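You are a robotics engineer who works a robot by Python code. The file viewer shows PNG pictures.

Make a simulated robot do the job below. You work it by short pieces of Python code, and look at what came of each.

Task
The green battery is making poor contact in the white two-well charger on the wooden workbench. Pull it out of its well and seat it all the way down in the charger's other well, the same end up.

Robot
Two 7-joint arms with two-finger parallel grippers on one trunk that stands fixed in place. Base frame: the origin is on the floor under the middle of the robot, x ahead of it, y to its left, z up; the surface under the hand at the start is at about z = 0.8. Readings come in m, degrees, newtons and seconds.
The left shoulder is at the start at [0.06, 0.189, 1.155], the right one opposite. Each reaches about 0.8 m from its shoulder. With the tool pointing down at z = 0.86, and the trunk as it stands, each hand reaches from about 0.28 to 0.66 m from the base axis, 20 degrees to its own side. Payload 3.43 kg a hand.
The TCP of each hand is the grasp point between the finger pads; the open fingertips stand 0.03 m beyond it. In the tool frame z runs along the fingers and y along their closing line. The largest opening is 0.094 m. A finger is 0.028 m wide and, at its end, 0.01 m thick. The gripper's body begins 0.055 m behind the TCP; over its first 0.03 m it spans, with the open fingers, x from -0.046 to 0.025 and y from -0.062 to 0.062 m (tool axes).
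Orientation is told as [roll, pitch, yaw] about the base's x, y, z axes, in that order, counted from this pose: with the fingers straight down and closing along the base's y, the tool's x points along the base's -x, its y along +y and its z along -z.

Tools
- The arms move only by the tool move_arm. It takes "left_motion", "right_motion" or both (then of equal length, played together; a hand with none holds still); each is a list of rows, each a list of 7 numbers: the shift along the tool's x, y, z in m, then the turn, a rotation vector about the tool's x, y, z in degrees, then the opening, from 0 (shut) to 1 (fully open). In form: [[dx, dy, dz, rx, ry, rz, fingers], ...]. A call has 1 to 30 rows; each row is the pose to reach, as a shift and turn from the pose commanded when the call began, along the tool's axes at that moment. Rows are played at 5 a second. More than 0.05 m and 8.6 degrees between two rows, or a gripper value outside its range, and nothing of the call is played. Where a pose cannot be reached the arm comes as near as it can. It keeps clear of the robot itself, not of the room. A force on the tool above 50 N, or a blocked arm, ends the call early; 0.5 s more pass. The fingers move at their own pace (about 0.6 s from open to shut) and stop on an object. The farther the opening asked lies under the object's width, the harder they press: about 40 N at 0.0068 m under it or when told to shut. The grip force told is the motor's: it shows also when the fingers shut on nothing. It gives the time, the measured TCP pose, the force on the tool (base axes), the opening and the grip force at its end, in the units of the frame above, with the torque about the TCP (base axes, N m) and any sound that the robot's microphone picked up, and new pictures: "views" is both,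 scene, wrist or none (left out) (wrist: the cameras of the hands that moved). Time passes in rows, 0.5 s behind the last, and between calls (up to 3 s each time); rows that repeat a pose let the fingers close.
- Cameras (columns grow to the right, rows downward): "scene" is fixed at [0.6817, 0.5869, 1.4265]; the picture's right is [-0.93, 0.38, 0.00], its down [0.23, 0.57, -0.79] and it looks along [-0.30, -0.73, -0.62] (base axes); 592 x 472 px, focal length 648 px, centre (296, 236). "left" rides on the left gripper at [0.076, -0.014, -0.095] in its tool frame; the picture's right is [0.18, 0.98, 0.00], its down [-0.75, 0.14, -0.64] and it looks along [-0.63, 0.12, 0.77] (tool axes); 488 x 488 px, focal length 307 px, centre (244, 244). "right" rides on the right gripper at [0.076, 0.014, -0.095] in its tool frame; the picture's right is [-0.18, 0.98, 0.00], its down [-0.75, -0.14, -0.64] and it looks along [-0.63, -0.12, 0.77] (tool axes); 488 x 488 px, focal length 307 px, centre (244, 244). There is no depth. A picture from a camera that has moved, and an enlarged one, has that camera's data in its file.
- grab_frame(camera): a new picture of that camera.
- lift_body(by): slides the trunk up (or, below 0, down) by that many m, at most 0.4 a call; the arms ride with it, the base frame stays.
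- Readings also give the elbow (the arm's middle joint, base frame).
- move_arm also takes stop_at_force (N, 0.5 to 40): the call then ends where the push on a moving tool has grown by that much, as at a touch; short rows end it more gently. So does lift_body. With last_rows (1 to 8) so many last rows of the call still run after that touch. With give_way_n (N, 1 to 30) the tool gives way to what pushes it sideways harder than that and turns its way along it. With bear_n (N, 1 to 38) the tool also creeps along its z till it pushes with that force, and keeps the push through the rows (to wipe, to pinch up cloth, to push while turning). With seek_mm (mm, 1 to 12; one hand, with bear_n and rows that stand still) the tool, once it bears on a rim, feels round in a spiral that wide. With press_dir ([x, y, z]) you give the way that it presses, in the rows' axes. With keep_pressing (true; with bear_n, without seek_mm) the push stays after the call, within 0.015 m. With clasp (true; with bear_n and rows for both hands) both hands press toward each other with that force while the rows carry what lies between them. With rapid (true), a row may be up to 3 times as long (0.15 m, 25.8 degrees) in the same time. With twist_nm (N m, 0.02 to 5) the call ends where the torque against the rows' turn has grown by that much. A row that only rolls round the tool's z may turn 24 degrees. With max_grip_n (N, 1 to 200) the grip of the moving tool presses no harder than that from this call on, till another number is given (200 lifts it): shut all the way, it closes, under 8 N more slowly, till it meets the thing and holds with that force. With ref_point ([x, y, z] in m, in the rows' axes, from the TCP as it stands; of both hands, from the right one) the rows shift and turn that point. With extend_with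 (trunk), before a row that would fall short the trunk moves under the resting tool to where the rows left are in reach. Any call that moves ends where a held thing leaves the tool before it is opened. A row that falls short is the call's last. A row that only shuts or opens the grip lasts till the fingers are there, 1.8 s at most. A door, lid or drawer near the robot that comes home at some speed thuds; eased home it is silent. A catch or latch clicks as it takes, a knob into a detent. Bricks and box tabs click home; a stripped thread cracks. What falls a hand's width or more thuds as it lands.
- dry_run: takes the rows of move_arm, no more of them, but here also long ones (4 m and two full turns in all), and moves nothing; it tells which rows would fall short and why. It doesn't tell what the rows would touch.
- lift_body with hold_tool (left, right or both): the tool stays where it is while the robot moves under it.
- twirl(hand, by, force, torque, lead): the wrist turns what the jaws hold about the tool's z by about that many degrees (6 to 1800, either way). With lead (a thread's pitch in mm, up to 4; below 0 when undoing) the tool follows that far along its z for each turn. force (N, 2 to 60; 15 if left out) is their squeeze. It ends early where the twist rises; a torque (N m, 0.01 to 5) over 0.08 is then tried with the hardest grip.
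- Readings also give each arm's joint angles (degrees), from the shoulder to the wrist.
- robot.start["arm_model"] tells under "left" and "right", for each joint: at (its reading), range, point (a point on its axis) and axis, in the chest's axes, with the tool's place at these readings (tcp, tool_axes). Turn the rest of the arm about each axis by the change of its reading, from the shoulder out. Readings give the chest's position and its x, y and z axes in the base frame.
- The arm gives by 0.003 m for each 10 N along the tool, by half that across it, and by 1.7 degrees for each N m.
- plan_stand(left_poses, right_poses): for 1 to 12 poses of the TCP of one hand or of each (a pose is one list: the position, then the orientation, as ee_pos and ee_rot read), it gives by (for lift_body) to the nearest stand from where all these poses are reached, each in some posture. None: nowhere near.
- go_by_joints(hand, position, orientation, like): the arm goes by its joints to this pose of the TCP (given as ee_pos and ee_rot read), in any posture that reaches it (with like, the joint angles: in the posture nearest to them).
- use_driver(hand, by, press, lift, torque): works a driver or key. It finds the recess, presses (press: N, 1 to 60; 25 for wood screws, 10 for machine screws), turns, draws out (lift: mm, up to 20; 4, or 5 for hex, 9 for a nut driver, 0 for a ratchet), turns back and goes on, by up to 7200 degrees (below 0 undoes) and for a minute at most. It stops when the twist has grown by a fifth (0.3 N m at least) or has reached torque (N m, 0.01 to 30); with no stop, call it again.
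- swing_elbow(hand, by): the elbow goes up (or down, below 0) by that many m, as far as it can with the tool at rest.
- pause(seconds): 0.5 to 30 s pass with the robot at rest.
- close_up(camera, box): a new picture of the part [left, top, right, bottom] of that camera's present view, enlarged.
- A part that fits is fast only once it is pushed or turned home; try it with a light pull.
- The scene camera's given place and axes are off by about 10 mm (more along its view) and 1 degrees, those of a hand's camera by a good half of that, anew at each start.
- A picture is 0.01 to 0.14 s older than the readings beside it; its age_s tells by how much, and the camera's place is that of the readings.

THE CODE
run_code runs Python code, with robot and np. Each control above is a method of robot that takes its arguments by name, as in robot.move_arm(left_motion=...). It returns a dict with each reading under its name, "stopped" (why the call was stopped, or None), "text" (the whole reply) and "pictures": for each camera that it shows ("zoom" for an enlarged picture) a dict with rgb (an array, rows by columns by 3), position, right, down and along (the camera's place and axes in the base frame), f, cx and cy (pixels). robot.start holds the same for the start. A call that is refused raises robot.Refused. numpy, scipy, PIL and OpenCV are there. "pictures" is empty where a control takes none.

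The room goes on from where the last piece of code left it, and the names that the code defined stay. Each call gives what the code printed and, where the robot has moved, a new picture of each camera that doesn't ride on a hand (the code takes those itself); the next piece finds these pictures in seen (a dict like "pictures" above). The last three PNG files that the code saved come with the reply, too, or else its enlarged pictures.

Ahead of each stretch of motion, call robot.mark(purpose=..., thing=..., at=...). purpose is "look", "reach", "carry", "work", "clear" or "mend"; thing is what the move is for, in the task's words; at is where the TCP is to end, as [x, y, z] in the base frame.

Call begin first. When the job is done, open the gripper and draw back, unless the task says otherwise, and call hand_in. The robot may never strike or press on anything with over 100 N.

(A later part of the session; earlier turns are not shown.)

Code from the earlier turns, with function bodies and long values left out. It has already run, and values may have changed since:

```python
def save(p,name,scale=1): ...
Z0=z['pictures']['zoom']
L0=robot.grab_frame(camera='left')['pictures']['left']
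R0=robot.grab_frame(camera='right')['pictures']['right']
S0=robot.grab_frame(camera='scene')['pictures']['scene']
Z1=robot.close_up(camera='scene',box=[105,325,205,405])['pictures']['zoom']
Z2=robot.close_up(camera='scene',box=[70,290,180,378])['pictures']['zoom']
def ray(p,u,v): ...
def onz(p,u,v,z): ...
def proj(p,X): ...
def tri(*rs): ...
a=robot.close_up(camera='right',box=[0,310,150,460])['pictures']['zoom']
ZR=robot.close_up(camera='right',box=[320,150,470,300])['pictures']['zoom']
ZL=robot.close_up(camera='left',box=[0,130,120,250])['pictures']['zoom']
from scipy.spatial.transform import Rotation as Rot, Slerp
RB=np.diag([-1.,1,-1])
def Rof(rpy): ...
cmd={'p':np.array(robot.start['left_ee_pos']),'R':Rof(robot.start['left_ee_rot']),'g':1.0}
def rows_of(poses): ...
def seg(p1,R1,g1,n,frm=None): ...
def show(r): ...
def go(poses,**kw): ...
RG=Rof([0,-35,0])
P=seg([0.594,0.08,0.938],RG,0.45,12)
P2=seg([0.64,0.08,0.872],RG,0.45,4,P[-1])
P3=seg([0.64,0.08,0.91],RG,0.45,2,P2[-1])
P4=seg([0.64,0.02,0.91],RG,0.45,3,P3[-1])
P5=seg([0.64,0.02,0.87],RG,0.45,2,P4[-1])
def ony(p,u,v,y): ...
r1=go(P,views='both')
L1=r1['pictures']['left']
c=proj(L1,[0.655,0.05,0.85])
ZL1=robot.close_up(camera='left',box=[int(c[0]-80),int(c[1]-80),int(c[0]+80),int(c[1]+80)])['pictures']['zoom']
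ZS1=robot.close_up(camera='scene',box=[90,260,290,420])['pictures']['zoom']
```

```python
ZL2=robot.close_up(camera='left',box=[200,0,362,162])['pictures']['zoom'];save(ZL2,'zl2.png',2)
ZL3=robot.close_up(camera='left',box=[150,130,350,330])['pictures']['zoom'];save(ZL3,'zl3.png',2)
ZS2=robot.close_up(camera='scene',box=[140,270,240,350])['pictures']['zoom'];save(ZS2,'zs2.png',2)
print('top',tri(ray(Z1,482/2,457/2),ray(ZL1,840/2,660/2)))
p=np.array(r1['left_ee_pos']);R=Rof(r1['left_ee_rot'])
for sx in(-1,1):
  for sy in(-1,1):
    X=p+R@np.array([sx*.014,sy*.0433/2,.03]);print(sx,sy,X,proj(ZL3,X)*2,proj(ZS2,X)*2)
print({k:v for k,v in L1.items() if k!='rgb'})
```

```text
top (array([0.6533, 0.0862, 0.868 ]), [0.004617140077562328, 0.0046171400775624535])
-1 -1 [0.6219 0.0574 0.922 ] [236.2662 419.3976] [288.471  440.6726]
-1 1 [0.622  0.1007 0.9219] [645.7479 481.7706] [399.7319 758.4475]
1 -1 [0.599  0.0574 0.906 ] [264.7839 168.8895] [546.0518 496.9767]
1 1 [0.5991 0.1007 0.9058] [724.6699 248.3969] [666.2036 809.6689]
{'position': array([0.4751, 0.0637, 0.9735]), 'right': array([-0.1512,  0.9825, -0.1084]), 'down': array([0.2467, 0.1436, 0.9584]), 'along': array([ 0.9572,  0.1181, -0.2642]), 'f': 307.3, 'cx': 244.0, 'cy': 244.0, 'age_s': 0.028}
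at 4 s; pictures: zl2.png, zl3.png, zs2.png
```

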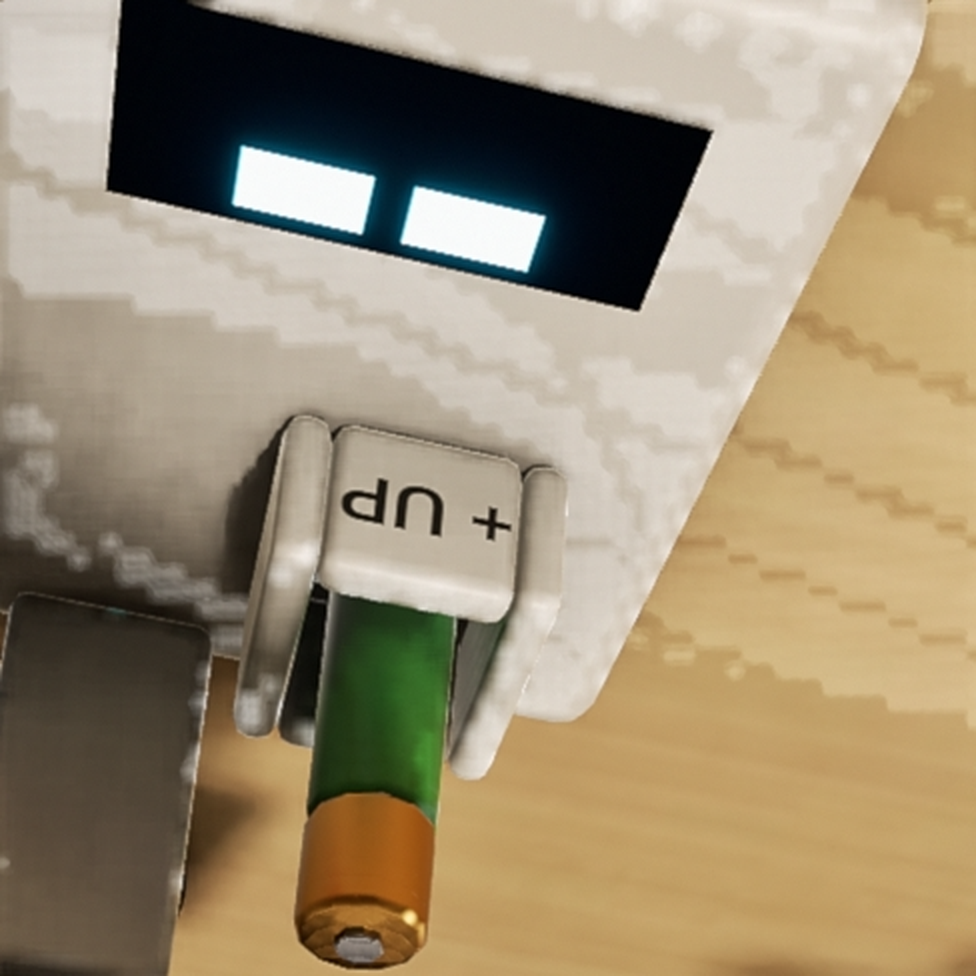

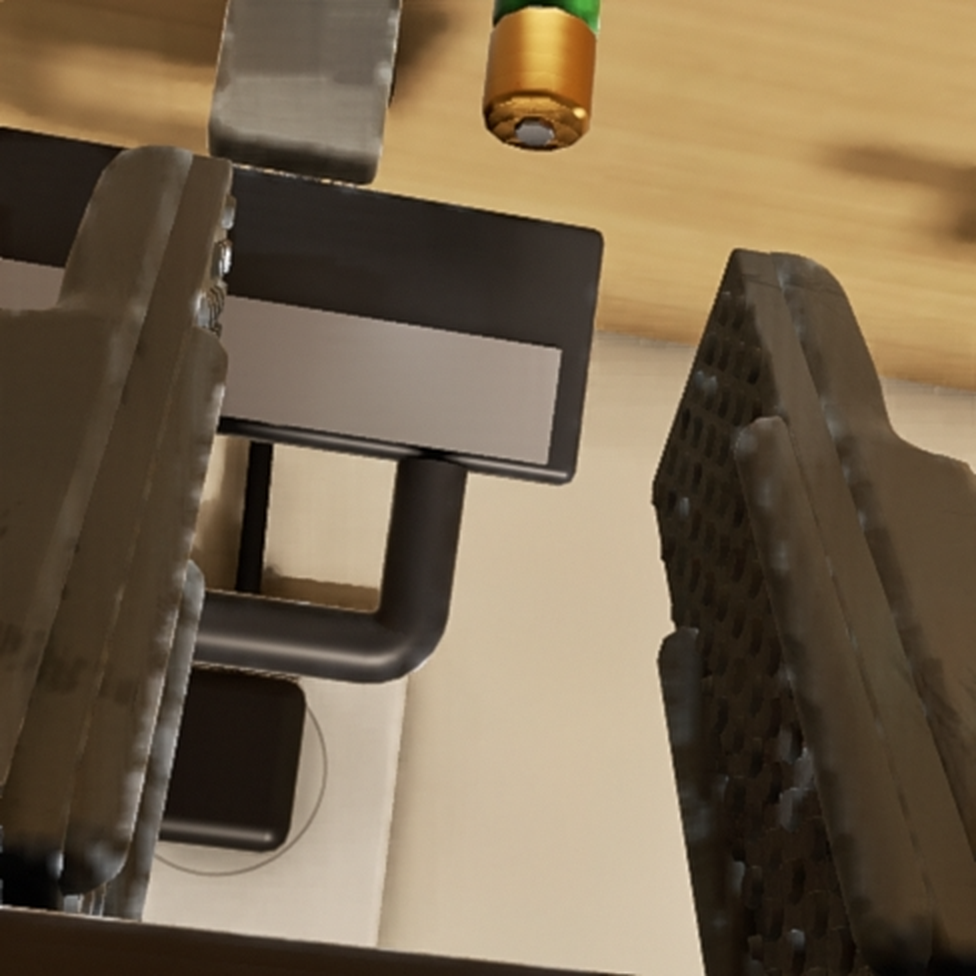

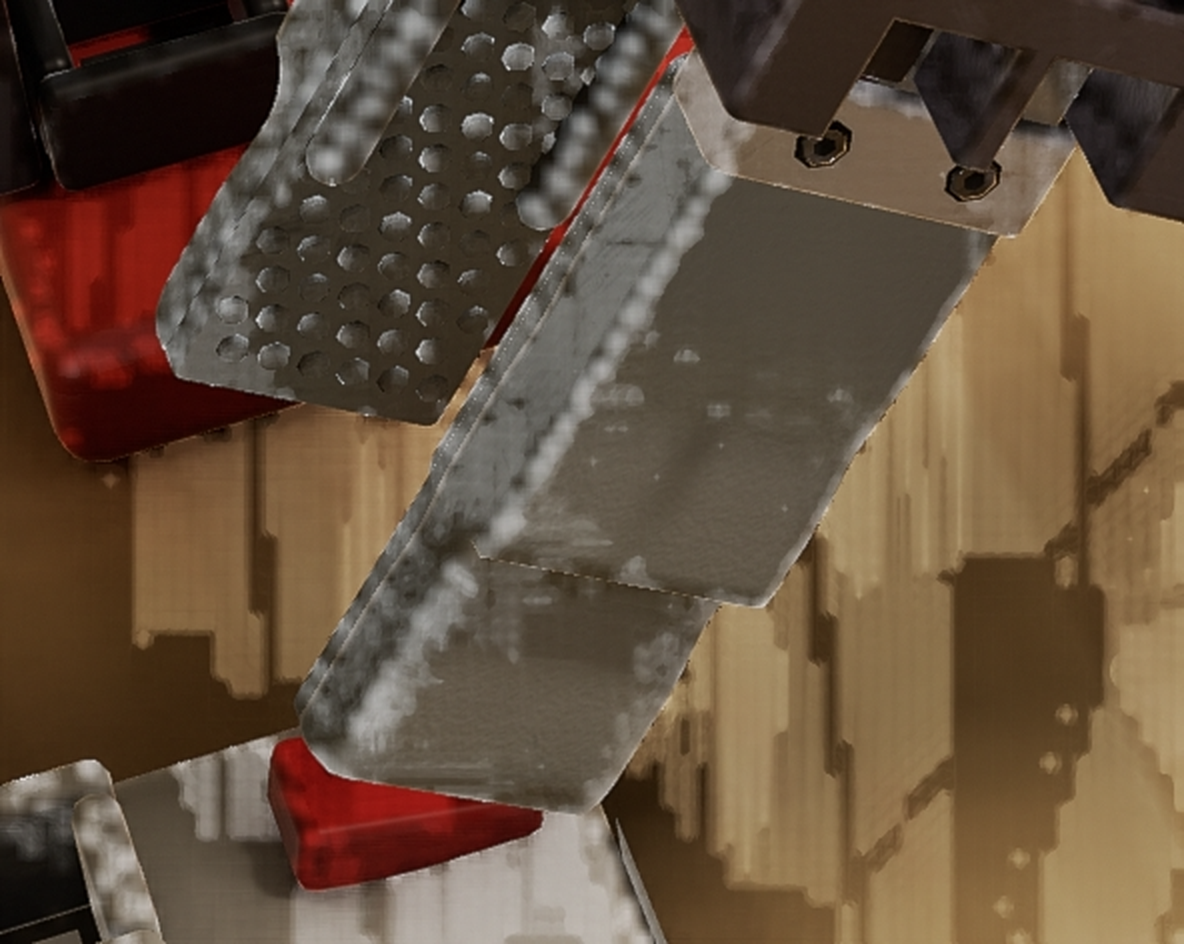

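```python
from scipy.optimize import least_squares
def pose(r,h='left'): return np.array(r[h+'_ee_pos']),Rof(r[h+'_ee_rot'])
T0=pose(robot.start);TR=pose(robot.start,'right');T1=pose(r1)
I=(np.zeros(3),np.eye(3))
idx={'s':0,'l':6,'r':12}
def corr(p,k,T,x):
    o=idx[k];R=T[1];dR=Rot.from_rotvec(R@x[o+3:o+6]).as_matrix()
    q=dict(p);q['position']=p['position']+R@x[o:o+3]
    for a in('right','down','along'):q[a]=dR@p[a]
    return q
def ob(p,k,T,u,v,s,sig): return (p,k,T,np.array([u,v])/s,sig)   # sig in rad
fing=[]
for sx,sy,u,v in[(1,-1,232,162),(1,1,735,249),(-1,1,653,490)]:fing.append((T1,.0433,sx,sy,ob(ZL3,'l',T1,u,v,2,.003)))
for sx,sy,u,v in[(-1,-1,178,377),(1,-1,436,425),(-1,1,296,703)]:fing.append((T1,.0433,sx,sy,ob(ZS2,'s',I,u,v,2,.001)))
for sx,sy,u,v in[(1,-1,215,243),(1,1,568,305),(-1,-1,218,340),(-1,1,532,385)]:fing.append((T0,.0943,sx,sy,ob(L0,'l',T0,u,v,1.6,.006)))
for sx,sy,u,v in[(1,-1,240,304),(1,1,561,252),(-1,-1,268,378),(-1,1,558,340)]:fing.append((TR,.094,sx,sy,ob(R0,'r',TR,u,v,1.6,.006)))
for sx,sy,u,v in[(-1,-1,792,456),(1,-1,850,440)]:fing.append((T0,.0943,sx,sy,ob(S0,'s',I,u,v,2,.003)))
for sx,sy,u,v in[(-1,-1,470,181),(1,-1,507,175)]:fing.append((TR,.094,sx,sy,ob(S0,'s',I,u,v,2,.003)))
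s_=lambda u,v:ob(Z1,'s',I,u,v,2,.0004)
pts={'a':[s_(820,428),ob(ZL2,'l',T1,107,189,2,.0012)],
'b':[s_(952,796),ob(ZL2,'l',T1,640,311,2,.0012)],
'c':[s_(1129,734),ob(ZL2,'l',T1,713,131,2,.0012),ob(ZR,'r',TR,700,279,2,.002)],
'd':[s_(990,373),ob(ZL,'l',T0,530,423,2,.002)],
'nub':[s_(482,457),ob(ZL1,'l',T1,840,660,2,.0015)],
'O':[s_(860,108),ob(ZL,'l',T0,297,423,2,.002)],
'I':[s_(780,121),ob(ZL,'l',T0,304,470,2,.002),ob(L1,'l',T1,293,35,2,.003)],
'noz':[ob(Z0,'s',I,293,341,1,.002),ob(L0,'l',T0,240,443,1.6,.004),ob(L1,'l',T1,832,541,2,.004)],
'b1':[ob(S0,'s',I,613,452,2,.002),ob(R0,'r',TR,420,39,1.6,.003)],
'b2':[ob(S0,'s',I,645,496,2,.002),ob(R0,'r',TR,522,18,1.6,.003)],
'test':[ob(S0,'s',I,402,523,2,.002),ob(R0,'r',TR,425,281,1.6,.003)]}
def solve():
    names=list(pts)
    def res(x):
        r=[x[0:3]/.008,x[3:6]/.015,x[6:9]/.004,x[9:12]/.009,x[12:15]/.004,x[15:18]/.009,x[18:21]/.001]
        for T,op,sx,sy,(p,k,Tc,uv,sig) in fing:
            X=T[0]+T[1]@np.array([sx*(.014+x[18]),sy*(op/2+x[19]),.03+x[20]])
            r.append((proj(corr(p,k,Tc,x),X)-uv)/p['f']/sig)
        for i,n in enumerate(names):
            for p,k,Tc,uv,sig in pts[n]: r.append((proj(corr(p,k,Tc,x),x[21+3*i:24+3*i])-uv)/p['f']/sig)
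        zz=x[23:33:3];r.append((zz-zz.mean())/.0003)
        return np.concatenate(r)
    x0=np.concatenate([np.zeros(21)]+[tri(*[ray(o[0],*o[3]) for o in pts[n]])[0] for n in names])
    s=least_squares(res,x0,x_scale=.001,loss='soft_l1');x=s.x;sd=np.sqrt(np.diag(np.linalg.inv(s.jac.T@s.jac)))
    print(x[:21].reshape(-1,3),np.round(res(x),1))
    for i,n in enumerate(names):print(n,x[21+3*i:24+3*i],sd[21+3*i:24+3*i])
    return x
X=solve()
cZ1=corr(Z1,'s',I,X);cZL1=corr(ZL1,'l',T1,X);cZL2=corr(ZL2,'l',T1,X)
print('A+y wall far top',tri(ray(cZ1,428/2,812/2),ray(cZL2,470/2,768/2)),'near top',tri(ray(cZ1,708/2,733/2),ray(cZL2,538/2,607/2)))
print('A-y wall far top',tri(ray(cZ1,370/2,628/2),ray(cZL2,254/2,725/2)),'near top',tri(ray(cZ1,648/2,543/2),ray(cZL2,293/2,556/2)))
print('B+y wall far top',tri(ray(cZ1,295/2,372/2),ray(cZL1,418/2,376/2)),'near top',tri(ray(cZ1,560/2,290/2),ray(cZL1,420/2,190/2)))
print('B-y wall far top',tri(ray(cZ1,243/2,198/2),ray(cZL1,186/2,332/2)),'near top',tri(ray(cZ1,505/2,121/2),ray(cZL1,150/2,135/2)))
```

```text
[[-0.0089 -0.0018 -0.0117]
 [-0.0007 -0.0172 -0.0165]
 [-0.0029  0.001   0.0063]
 [-0.0048 -0.003  -0.0002]
 [ 0.0023 -0.0041 -0.0066]
 [ 0.0028  0.011  -0.0119]
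 [ 0.0001  0.0008 -0.0001]] [-1.1 -0.2 -1.5 -0.  -1.1 -1.1 -0.7  0.3  1.6 -0.5 -0.3 -0.   0.6 -1.
 -1.6  0.3  1.2 -1.3  0.1  0.8 -0.1  0.4 -0.1  0.1 -0.3 -0.3  0.4 -0.3
 -0.3  0.8  0.3 -0.1  0.1 -0.5  1.4 -0.   0.4 -0.  -0.8 -0.3 -0.6 -0.8
  0.4  0.3  0.7  0.1 -0.1 -0.1 -0.9  0.1  0.2  0.1 -0.1 -0.4  0.6  0.6
  0.  -0.1  0.1 -0.  -0.1 -0.1 -0.2  0.1  0.   0.1 -0.  -0.1  0.1  0.1
 -0.3 -0.1  0.1 -0.  -0.2  0.2  0.2 -0.2  0.2 -0.  -0.   0.  -0.  -0.2
 -0.3  0.   0.5  0.4 -0.5  0.  -0.3  0.5  0.1 -0.1 -0.1  0.   0.  -0.
  0.  -0.1  0.   0.  -0.   0.2  0.1 -0.1  0.1  0.1 -0.1 -0.1  0.1]
a [0.6138 0.0549 0.8185] [0.0011 0.0005 0.0011]
b [0.6139 0.1047 0.8184] [0.001  0.0005 0.0011]
c [0.5962 0.1046 0.8185] [0.001  0.0005 0.0011]
d [0.596  0.0549 0.8185] [0.0011 0.0007 0.0012]
nub [0.6481 0.0898 0.8682] [0.0009 0.0004 0.0009]
O [0.5993 0.0197 0.8245] [0.0011 0.0013 0.0017]
I [0.6077 0.0199 0.8265] [0.0011 0.0007 0.0012]
noz [0.6506 0.1946 0.9249] [0.0012 0.001  0.0012]
b1 [ 0.3794 -0.0843  0.8493] [0.0014 0.0013 0.0032]
b2 [ 0.3796 -0.0305  0.8493] [0.0013 0.0013 0.0029]
test [ 0.5332 -0.1004  0.8243] [0.0019 0.0014 0.0027]
A+y wall far top (array([0.6607, 0.1016, 0.836 ]), [0.0007882772193093772, 0.0007882772193093919]) near top (array([0.6346, 0.102 , 0.8351]), [0.0003307749948310259, 0.00033077499483097513])
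A-y wall far top (array([0.6611, 0.0768, 0.8352]), [0.0004590835638352527, 0.00045908356383530754]) near top (array([0.6343, 0.077 , 0.835 ]), [0.00013050537452210078, 0.00013050537452209682])
B+y wall far top (array([0.6611, 0.0419, 0.8352]), [0.00032813941571301634, 0.000328139415712946]) near top (array([0.6344, 0.0423, 0.8351]), [0.0005597946306913779, 0.0005597946306912643])
B-y wall far top (array([0.6612, 0.017 , 0.8354]), [0.00038551080105458425, 0.00038551080105439625]) near top (array([0.6343, 0.0171, 0.835 ]), [0.00035787421413862897, 0.0003578742141386525])
at 4 s; pictures: none, as the robot has not moved
```

```python
post=tri(ray(cZ1,330/2,712/2),ray(cZL1,688/2,342/2));print('post',post)
assert post[0][0]>0.665
robot.mark(purpose='reach',thing='green battery',at=[0.633,0.09,0.873])
r2=go(seg([0.6335,0.0903,0.8728],RG,0.33,7),views='both')
T2=pose(r2)
L2=r2['pictures']['left'];save(L2,'l2.png',2)
ZS3=robot.close_up(camera='scene',box=[105,325,225,421])['pictures']['zoom'];save(ZS3,'zs3.png',2)
ZL4=robot.close_up(camera='left',box=[150,100,330,280])['pictures']['zoom'];save(ZL4,'zl4.png',2)
```

```text
post (array([0.6668, 0.071 , 0.8192]), [1.2287707601869291e-05, 1.2287707601746804e-05])
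clock: 5.3
left_ee_pos: [0.6346, 0.0881, 0.873]
left_ee_rot: [-0.3, -35.0, 0.1]
left_wrist_force: [0.1, -0.2, 0.0]
left_wrist_torque: [0.03, 0.0, -0.04]
left_opening: 0.0321
left_grasp_force: 0.2
left_joint angles: [-12.3, 43.0, 50.0, 47.3, -53.7, 8.7, 63.7]
left_elbow: [0.3177, 0.13, 1.2279]
right_ee_pos: [0.4345, -0.1068, 1.0709]
right_ee_rot: [0.0, 0.1, 0.0]
right_wrist_force: [-0.8, -0.1, 0.2]
right_wrist_torque: [0.02, -0.02, -0.01]
right_opening: 0.094
right_grasp_force: 0.1
right_joint angles: [-12.5, 9.7, 26.8, 92.2, 0.0, 51.3, 12.5]
right_elbow: [0.2063, -0.1538, 1.4182]
left joints allow a turn about the tool's z of: [310.0, -140.0]
trunk travel left (down, up): [-0.727, 0.263]
chest position: [0.0021, 0.0005, 1.1537]
chest axes: [[1.0, 0.0, -0.0021], [0.0, 1.0, 0.0001], [0.0021, -0.0001, 1.0]]
at 5 s; pictures: scene, l2.png, zs3.png, zl4.png
```

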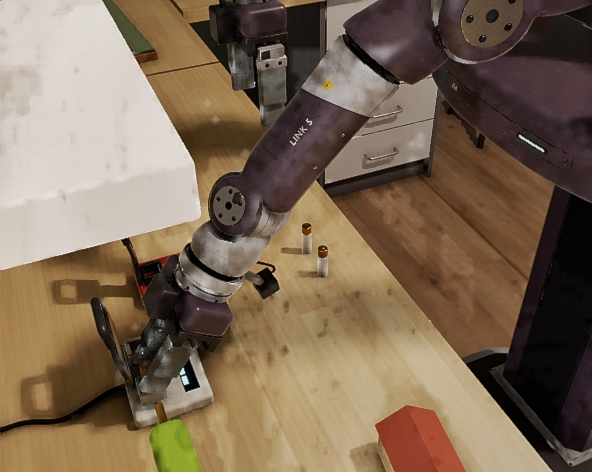

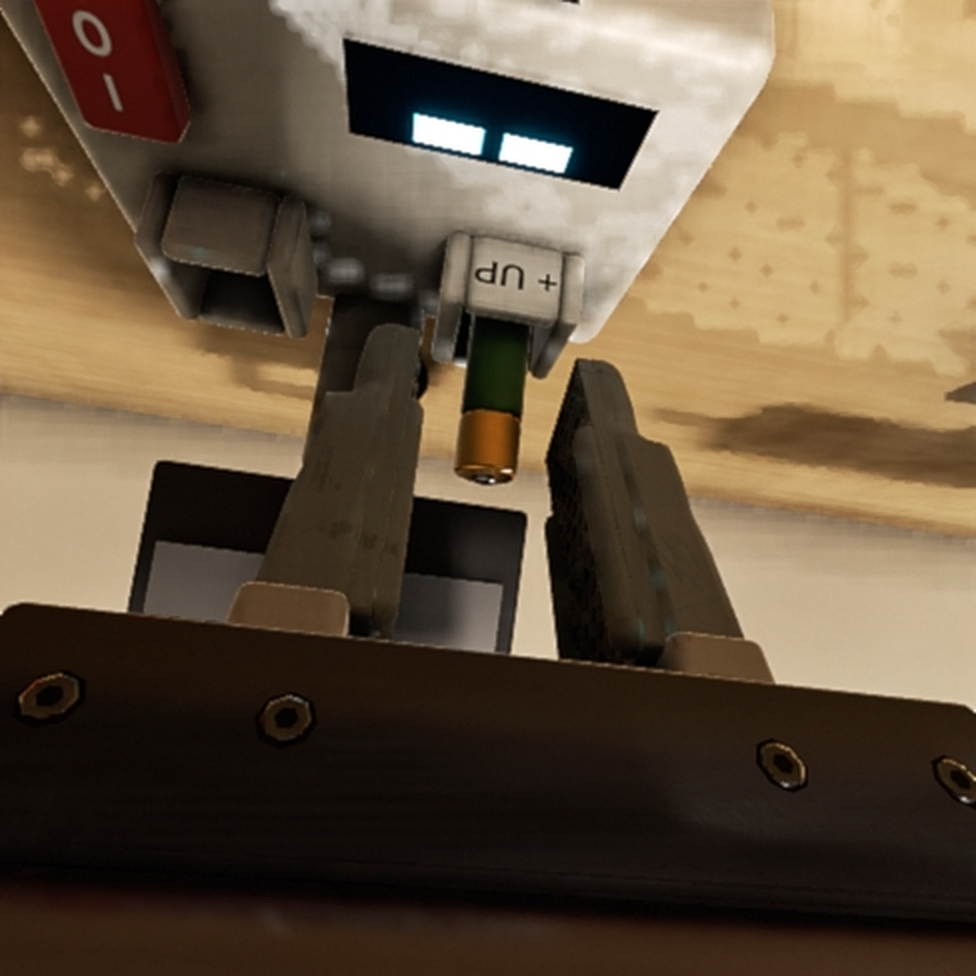

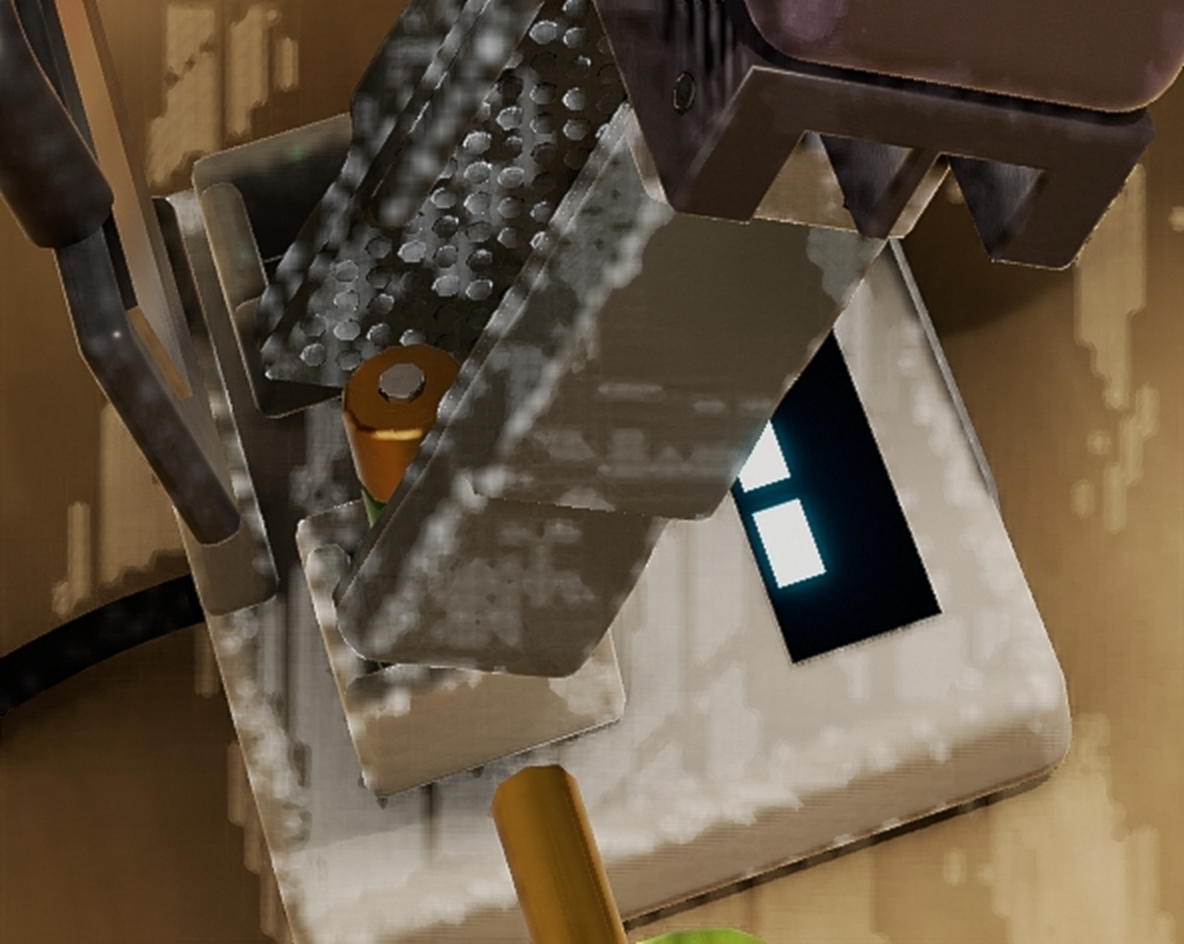

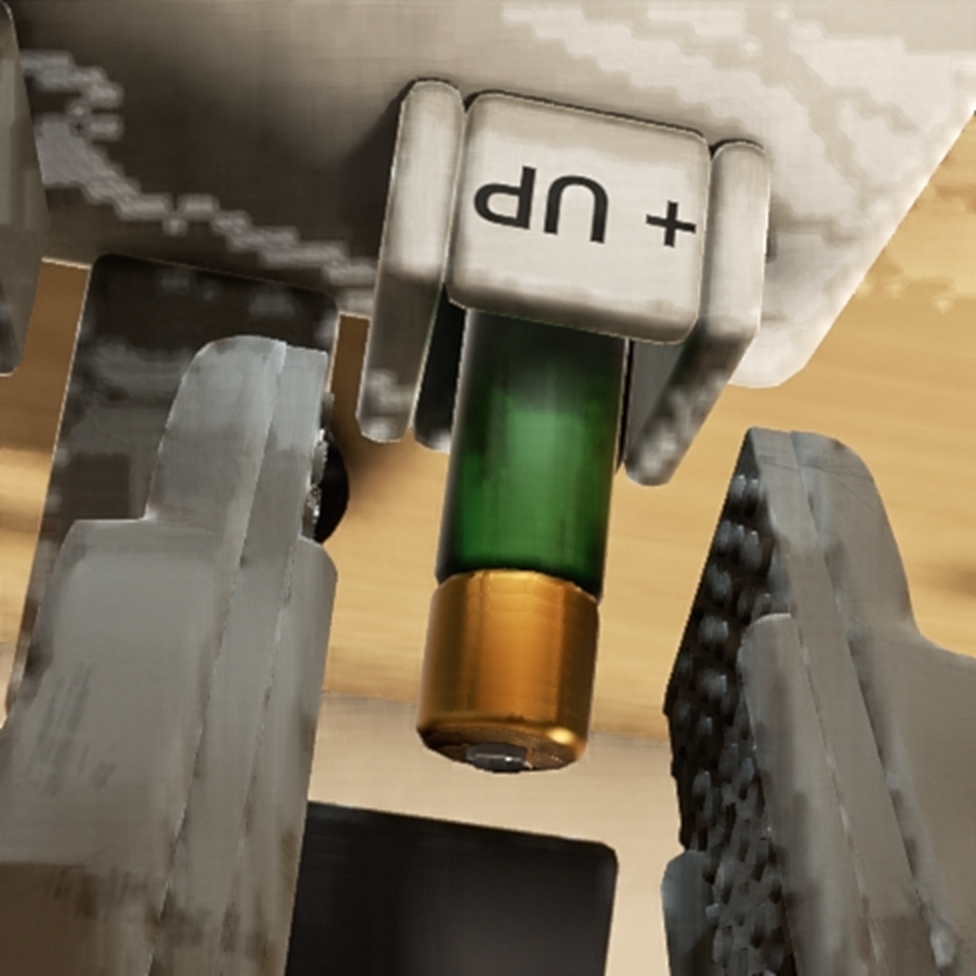

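```python
pts['a'].append(ob(L2,'l',T2,350,131,2,.002));pts['b'].append(ob(L2,'l',T2,620,190,2,.002));pts['c'].append(ob(L2,'l',T2,658,111,2,.002));pts['d'].append(ob(L2,'l',T2,343,38,2,.002))
pts['nub'].append(ob(ZL4,'l',T2,496,763,2,.002));pts['O'].append(ob(L2,'l',T2,92,33,2,.003));pts['I'].append(ob(L2,'l',T2,112,93,2,.003))
fing.append((T2,.0321,-1,-1,ob(ZS3,'s',I,267,377,2,.001)))
X=solve()
robot.mark(purpose='reach',thing='green battery',at=[0.634,0.0896,0.873])
pg=cmd['p']+[-0.0005,0.0013,0]
r3=go([(pg,RG,0.22),(pg,RG,0.1),(pg,RG,0.0)],views='both')
T3=pose(r3)
ZS4=robot.close_up(camera='scene',box=[105,325,225,421])['pictures']['zoom'];save(ZS4,'zs4.png',2)
ZL5=robot.close_up(camera='left',box=[150,100,330,280])['pictures']['zoom'];save(ZL5,'zl5.png',2)
```

```text
[[-0.0062 -0.0051 -0.0023]
 [ 0.0123 -0.0191 -0.0222]
 [-0.001  -0.001   0.0058]
 [-0.0207 -0.0104  0.005 ]
 [ 0.0023 -0.0044 -0.0076]
 [-0.0018  0.0155 -0.009 ]
 [ 0.0002  0.001   0.0002]] [-0.8 -0.6 -0.3  0.8 -1.3 -1.5 -0.2 -0.2  1.4 -2.3 -1.2  0.6  0.6 -1.1
 -1.9 -0.2  1.7 -1.   0.2  1.   0.2  1.   0.7  0.4 -1.   0.2 -0.6 -0.6
 -1.2  0.6 -0.9  0.2 -0.2  0.   2.2 -0.4 -0.4  0.7 -0.1 -0.5 -1.5 -0.6
  0.6  0.   0.4  0.3  0.2 -0.2 -1.1 -0.4  1.3 -0.4  0.9 -1.2  0.1 -0.
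 -0.6 -2.5 -2.4 -0.1 -0.2  2.4 -0.4 -2.1  0.8 -0.   0.3  1.1  0.1 -2.9
 -0.4  0.2  0.1  1.   0.6  0.1 -0.  -2.  -0.6  0.3  0.2 -0.8 -0.1 -0.
  0.2 -0.  -0.2  0.8  0.5 -0.5 -0.6  0.4  0.8 -0.7  0.2 -0.3  0.3 -0.1
  0.1 -1.   0.6  2.3 -0.9 -0.4  0.3  0.5 -0.3  1.1  0.7 -0.3 -0.2 -0.3
 -0.   0.  -0.1 -0.4  0.   0.  -0.1 -0.2 -0.1  0.  -0.1 -0.5  0.5  0.2
 -0.2]
a [0.6142 0.0564 0.8172] [0.001  0.0005 0.0011]
b [0.6147 0.1066 0.8175] [0.001  0.0004 0.0011]
c [0.5968 0.1064 0.8174] [0.0009 0.0004 0.0011]
d [0.5963 0.0568 0.8173] [0.001  0.0004 0.0011]
nub [0.649  0.0909 0.868 ] [0.0008 0.0003 0.0009]
O [0.5995 0.0216 0.8228] [0.001  0.0006 0.0012]
I [0.608  0.0213 0.8247] [0.001  0.0006 0.0011]
noz [0.6514 0.1962 0.9268] [0.0013 0.0011 0.0012]
b1 [ 0.3782 -0.083   0.8458] [0.0014 0.0013 0.0031]
b2 [ 0.3786 -0.0286  0.8467] [0.0013 0.0013 0.0028]
test [ 0.533  -0.0995  0.8213] [0.0018 0.0013 0.0026]
clock: 6.6
left_ee_pos: [0.6332, 0.0904, 0.8738]
left_ee_rot: [0.3, -35.0, -0.1]
left_wrist_force: [0.0, -0.5, 0.2]
left_mean force: [-0.11, -0.21, 0.08]
left_wrist_torque: [0.02, 0.02, 0.0]
left_opening: 0.0129
left_grasp_force: 37.1
left_joint angles: [-12.3, 42.6, 50.8, 46.8, -54.2, 9.1, 63.9]
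left_elbow: [0.3157, 0.1304, 1.2274]
right_ee_pos: [0.4345, -0.1067, 1.0709]
right_ee_rot: [0.0, 0.1, 0.0]
right_wrist_force: [0.2, -0.5, -0.7]
right_mean force: [-0.16, -0.02, -0.12]
right_wrist_torque: [0.05, 0.04, 0.01]
right_opening: 0.094
right_grasp_force: 0.1
right_joint angles: [-12.5, 9.8, 26.8, 92.2, 0.0, 51.3, 12.5]
right_elbow: [0.2075, -0.1574, 1.4185]
left joints allow a turn about the tool's z of: [310.0, -140.0]
trunk travel left (down, up): [-0.727, 0.263]
chest position: [0.002, 0.0005, 1.1537]
chest axes: [[1.0, 0.0, -0.002], [0.0, 1.0, 0.0001], [0.002, -0.0001, 1.0]]
at 7 s; pictures: scene, zs4.png, zl5.png
```

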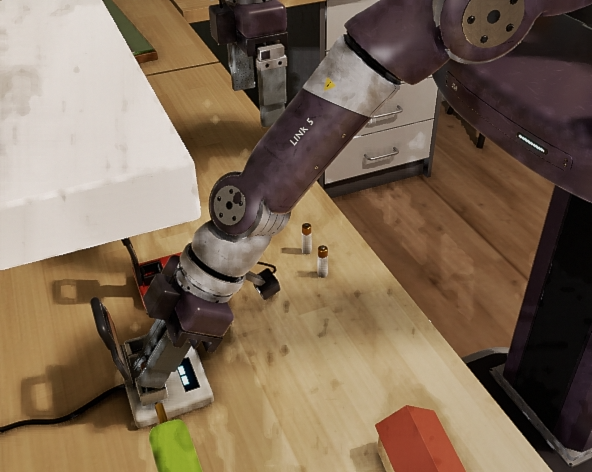

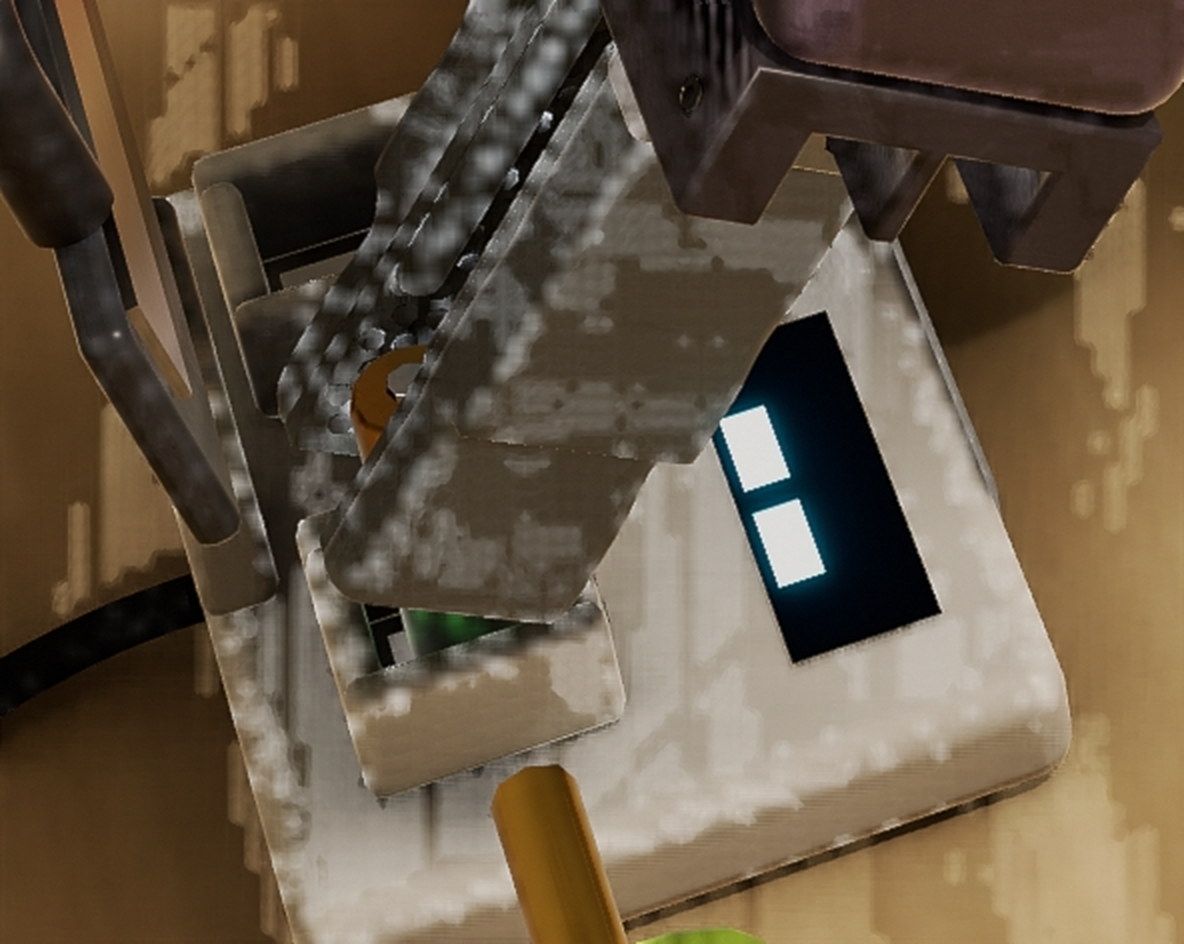

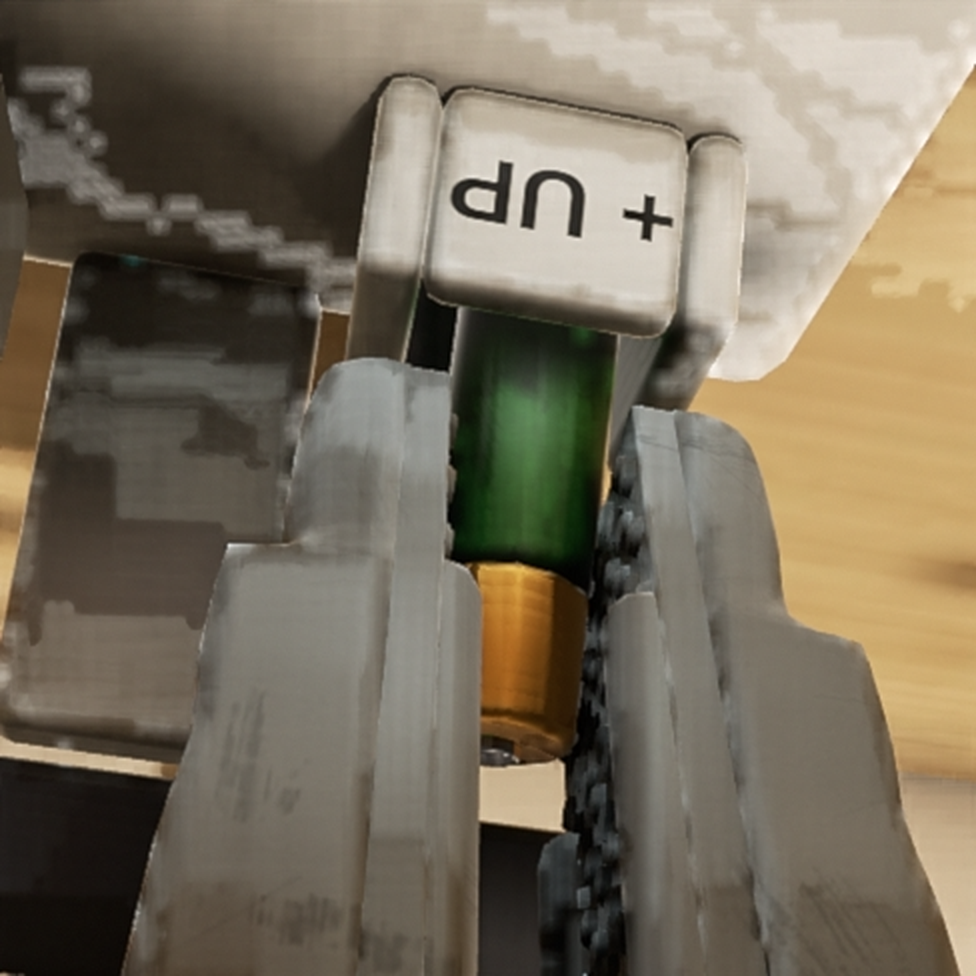

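```python
PG=cmd['p'].copy()
robot.mark(purpose='work',thing='green battery',at=list(map(float,PG+[0,0,.032])))
r4=go(seg(PG+[0,0,.032],RG,0.0,6),views='both',stop_at_force=20)
T4=pose(r4)
ZS5=robot.close_up(camera='scene',box=[105,315,225,411])['pictures']['zoom'];save(ZS5,'zs5.png',2)
ZL6=robot.close_up(camera='left',box=[150,100,330,280])['pictures']['zoom'];save(ZL6,'zl6.png',2)
L4=r4['pictures']['left'];save(L4,'l4.png',2)
```

```text
clock: 8.5
left_ee_pos: [0.632, 0.0912, 0.9073]
left_ee_rot: [0.3, -35.0, -0.1]
left_wrist_force: [0.1, -0.3, -0.3]
left_wrist_torque: [0.02, -0.01, 0.04]
left_opening: 0.0129
left_grasp_force: 37.1
left_joint angles: [-12.4, 38.7, 46.2, 54.5, -50.4, 9.6, 60.2]
left_elbow: [0.3165, 0.1324, 1.2589]
right_ee_pos: [0.4346, -0.1068, 1.0709]
right_ee_rot: [0.0, 0.1, 0.0]
right_wrist_force: [0.1, 0.0, 0.2]
right_wrist_torque: [0.0, 0.01, -0.01]
right_opening: 0.094
right_grasp_force: 0.0
right_joint angles: [-12.5, 9.8, 26.8, 92.2, 0.0, 51.3, 12.5]
right_elbow: [0.2075, -0.1574, 1.4185]
left joints allow a turn about the tool's z of: [290.0, -150.0]
trunk travel left (down, up): [-0.727, 0.263]
chest position: [0.002, 0.0005, 1.1537]
chest axes: [[1.0, 0.0, -0.002], [0.0, 1.0, 0.0001], [0.002, -0.0001, 1.0]]
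at 9 s; pictures: scene, zs5.png, zl6.png, l4.png
```

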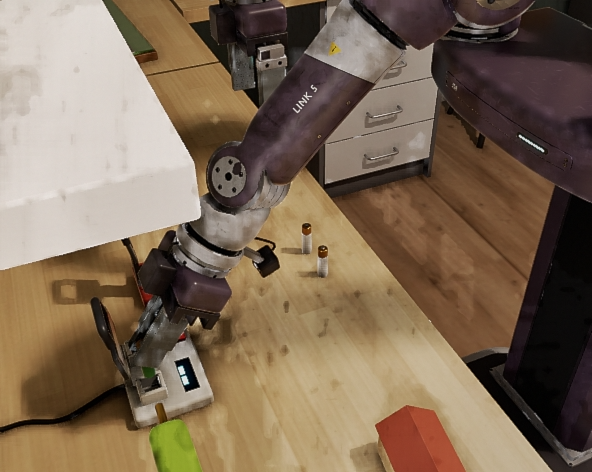

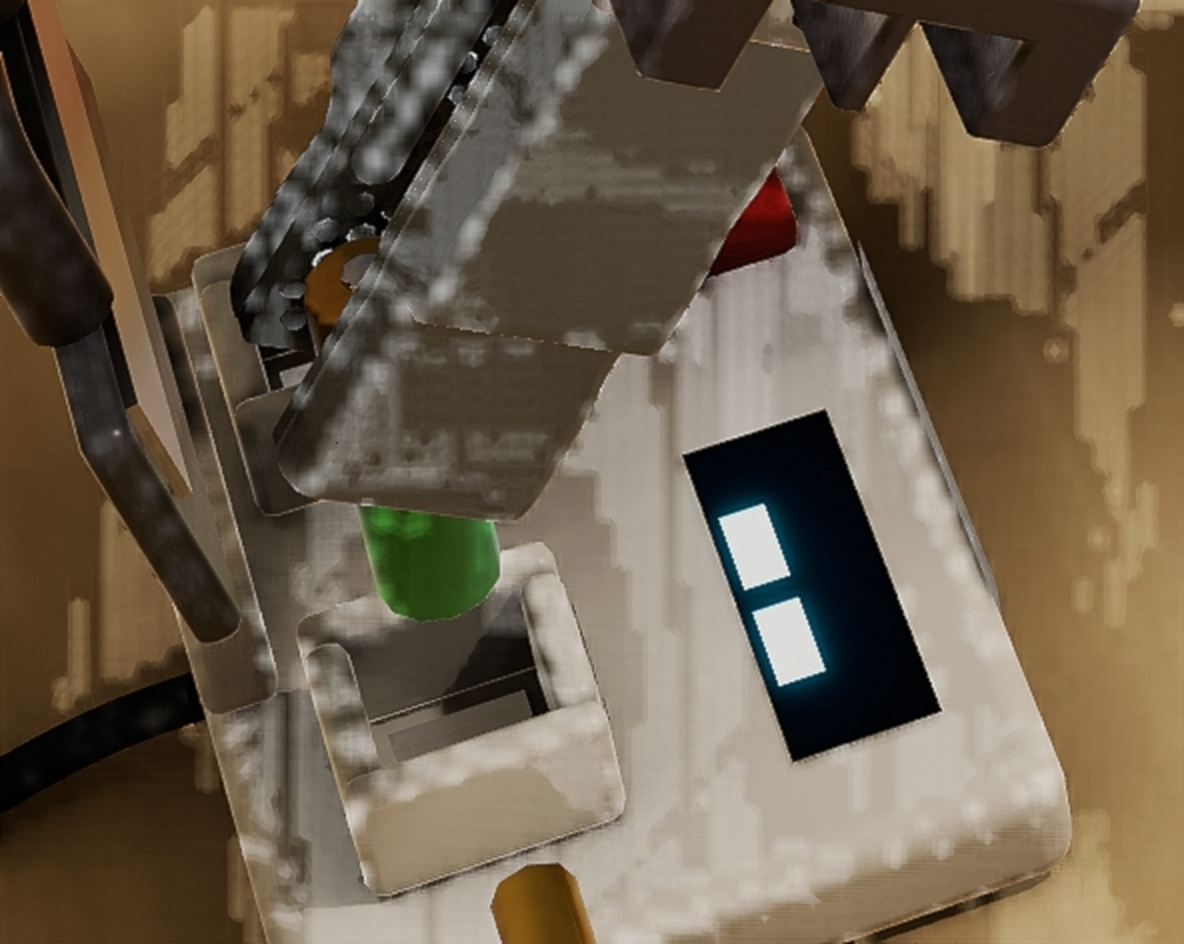

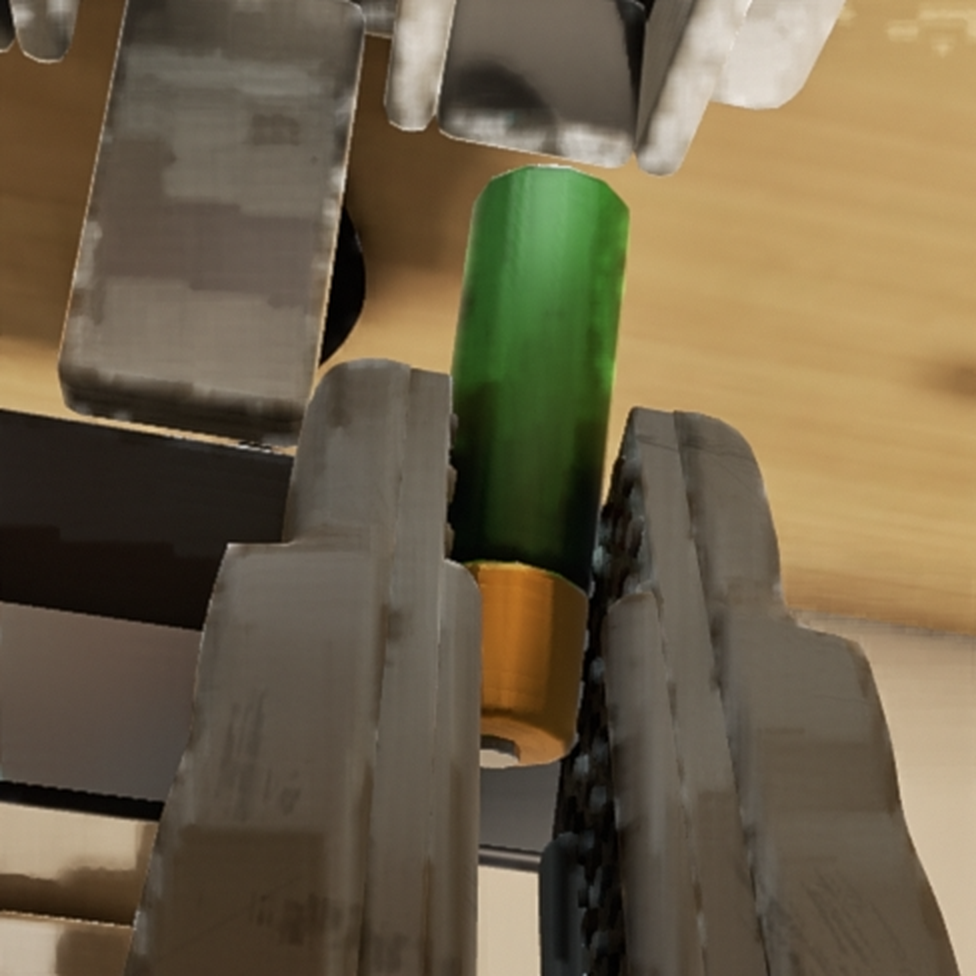

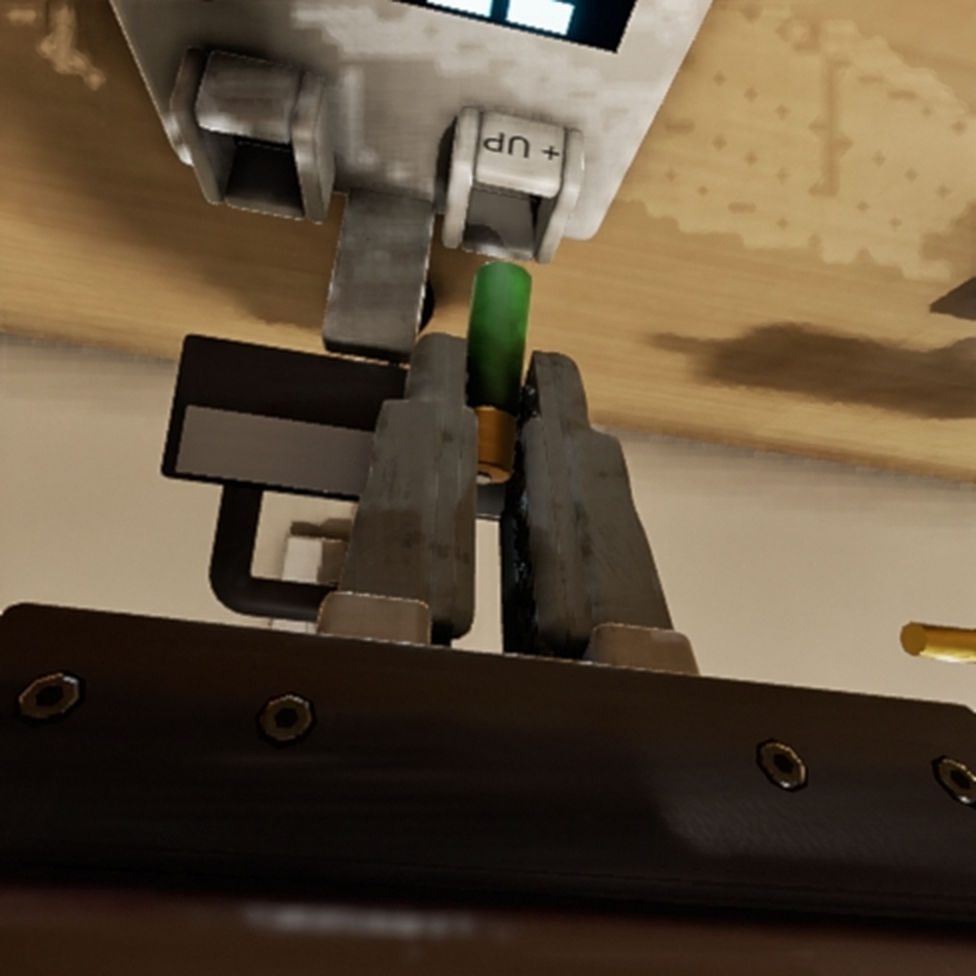

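```python
PB=PG+[0,-0.0605,0]
robot.mark(purpose='carry',thing='green battery',at=list(map(float,PB+[0,0,.024])))
r5=go(seg(PB+[0,0,.024],RG,0.0,7),views='both')
T5=pose(r5)
ZS6=robot.close_up(camera='scene',box=[100,305,200,385])['pictures']['zoom'];save(ZS6,'zs6.png',2)
ZL7=robot.close_up(camera='left',box=[160,50,340,230])['pictures']['zoom'];save(ZL7,'zl7.png',2)
```

```text
clock: 10.2
left_ee_pos: [0.6321, 0.0285, 0.8978]
left_ee_rot: [-0.4, -35.1, -0.1]
left_wrist_force: [-0.5, 0.4, 0.1]
left_wrist_torque: [0.02, 0.02, 0.0]
left_opening: 0.0129
left_grasp_force: 36.5
left_joint angles: [-19.2, 43.2, 45.4, 48.2, -48.9, 14.1, 63.9]
left_elbow: [0.3129, 0.1014, 1.2394]
right_ee_pos: [0.4346, -0.1071, 1.0709]
right_ee_rot: [0.0, 0.1, 0.0]
right_wrist_force: [-0.1, 0.1, -0.3]
right_wrist_torque: [-0.01, -0.05, 0.01]
right_opening: 0.094
right_grasp_force: 0.2
right_joint angles: [-12.5, 9.8, 26.8, 92.2, 0.0, 51.3, 12.5]
right_elbow: [0.2075, -0.1574, 1.4185]
left joints allow a turn about the tool's z of: [270.0, -130.0]
trunk travel left (down, up): [-0.727, 0.263]
chest position: [0.0021, 0.0002, 1.1537]
chest axes: [[1.0, 0.0, -0.0021], [0.0, 1.0, 0.0004], [0.0021, -0.0004, 1.0]]
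at 10 s; pictures: scene, zs6.png, zl7.png
```

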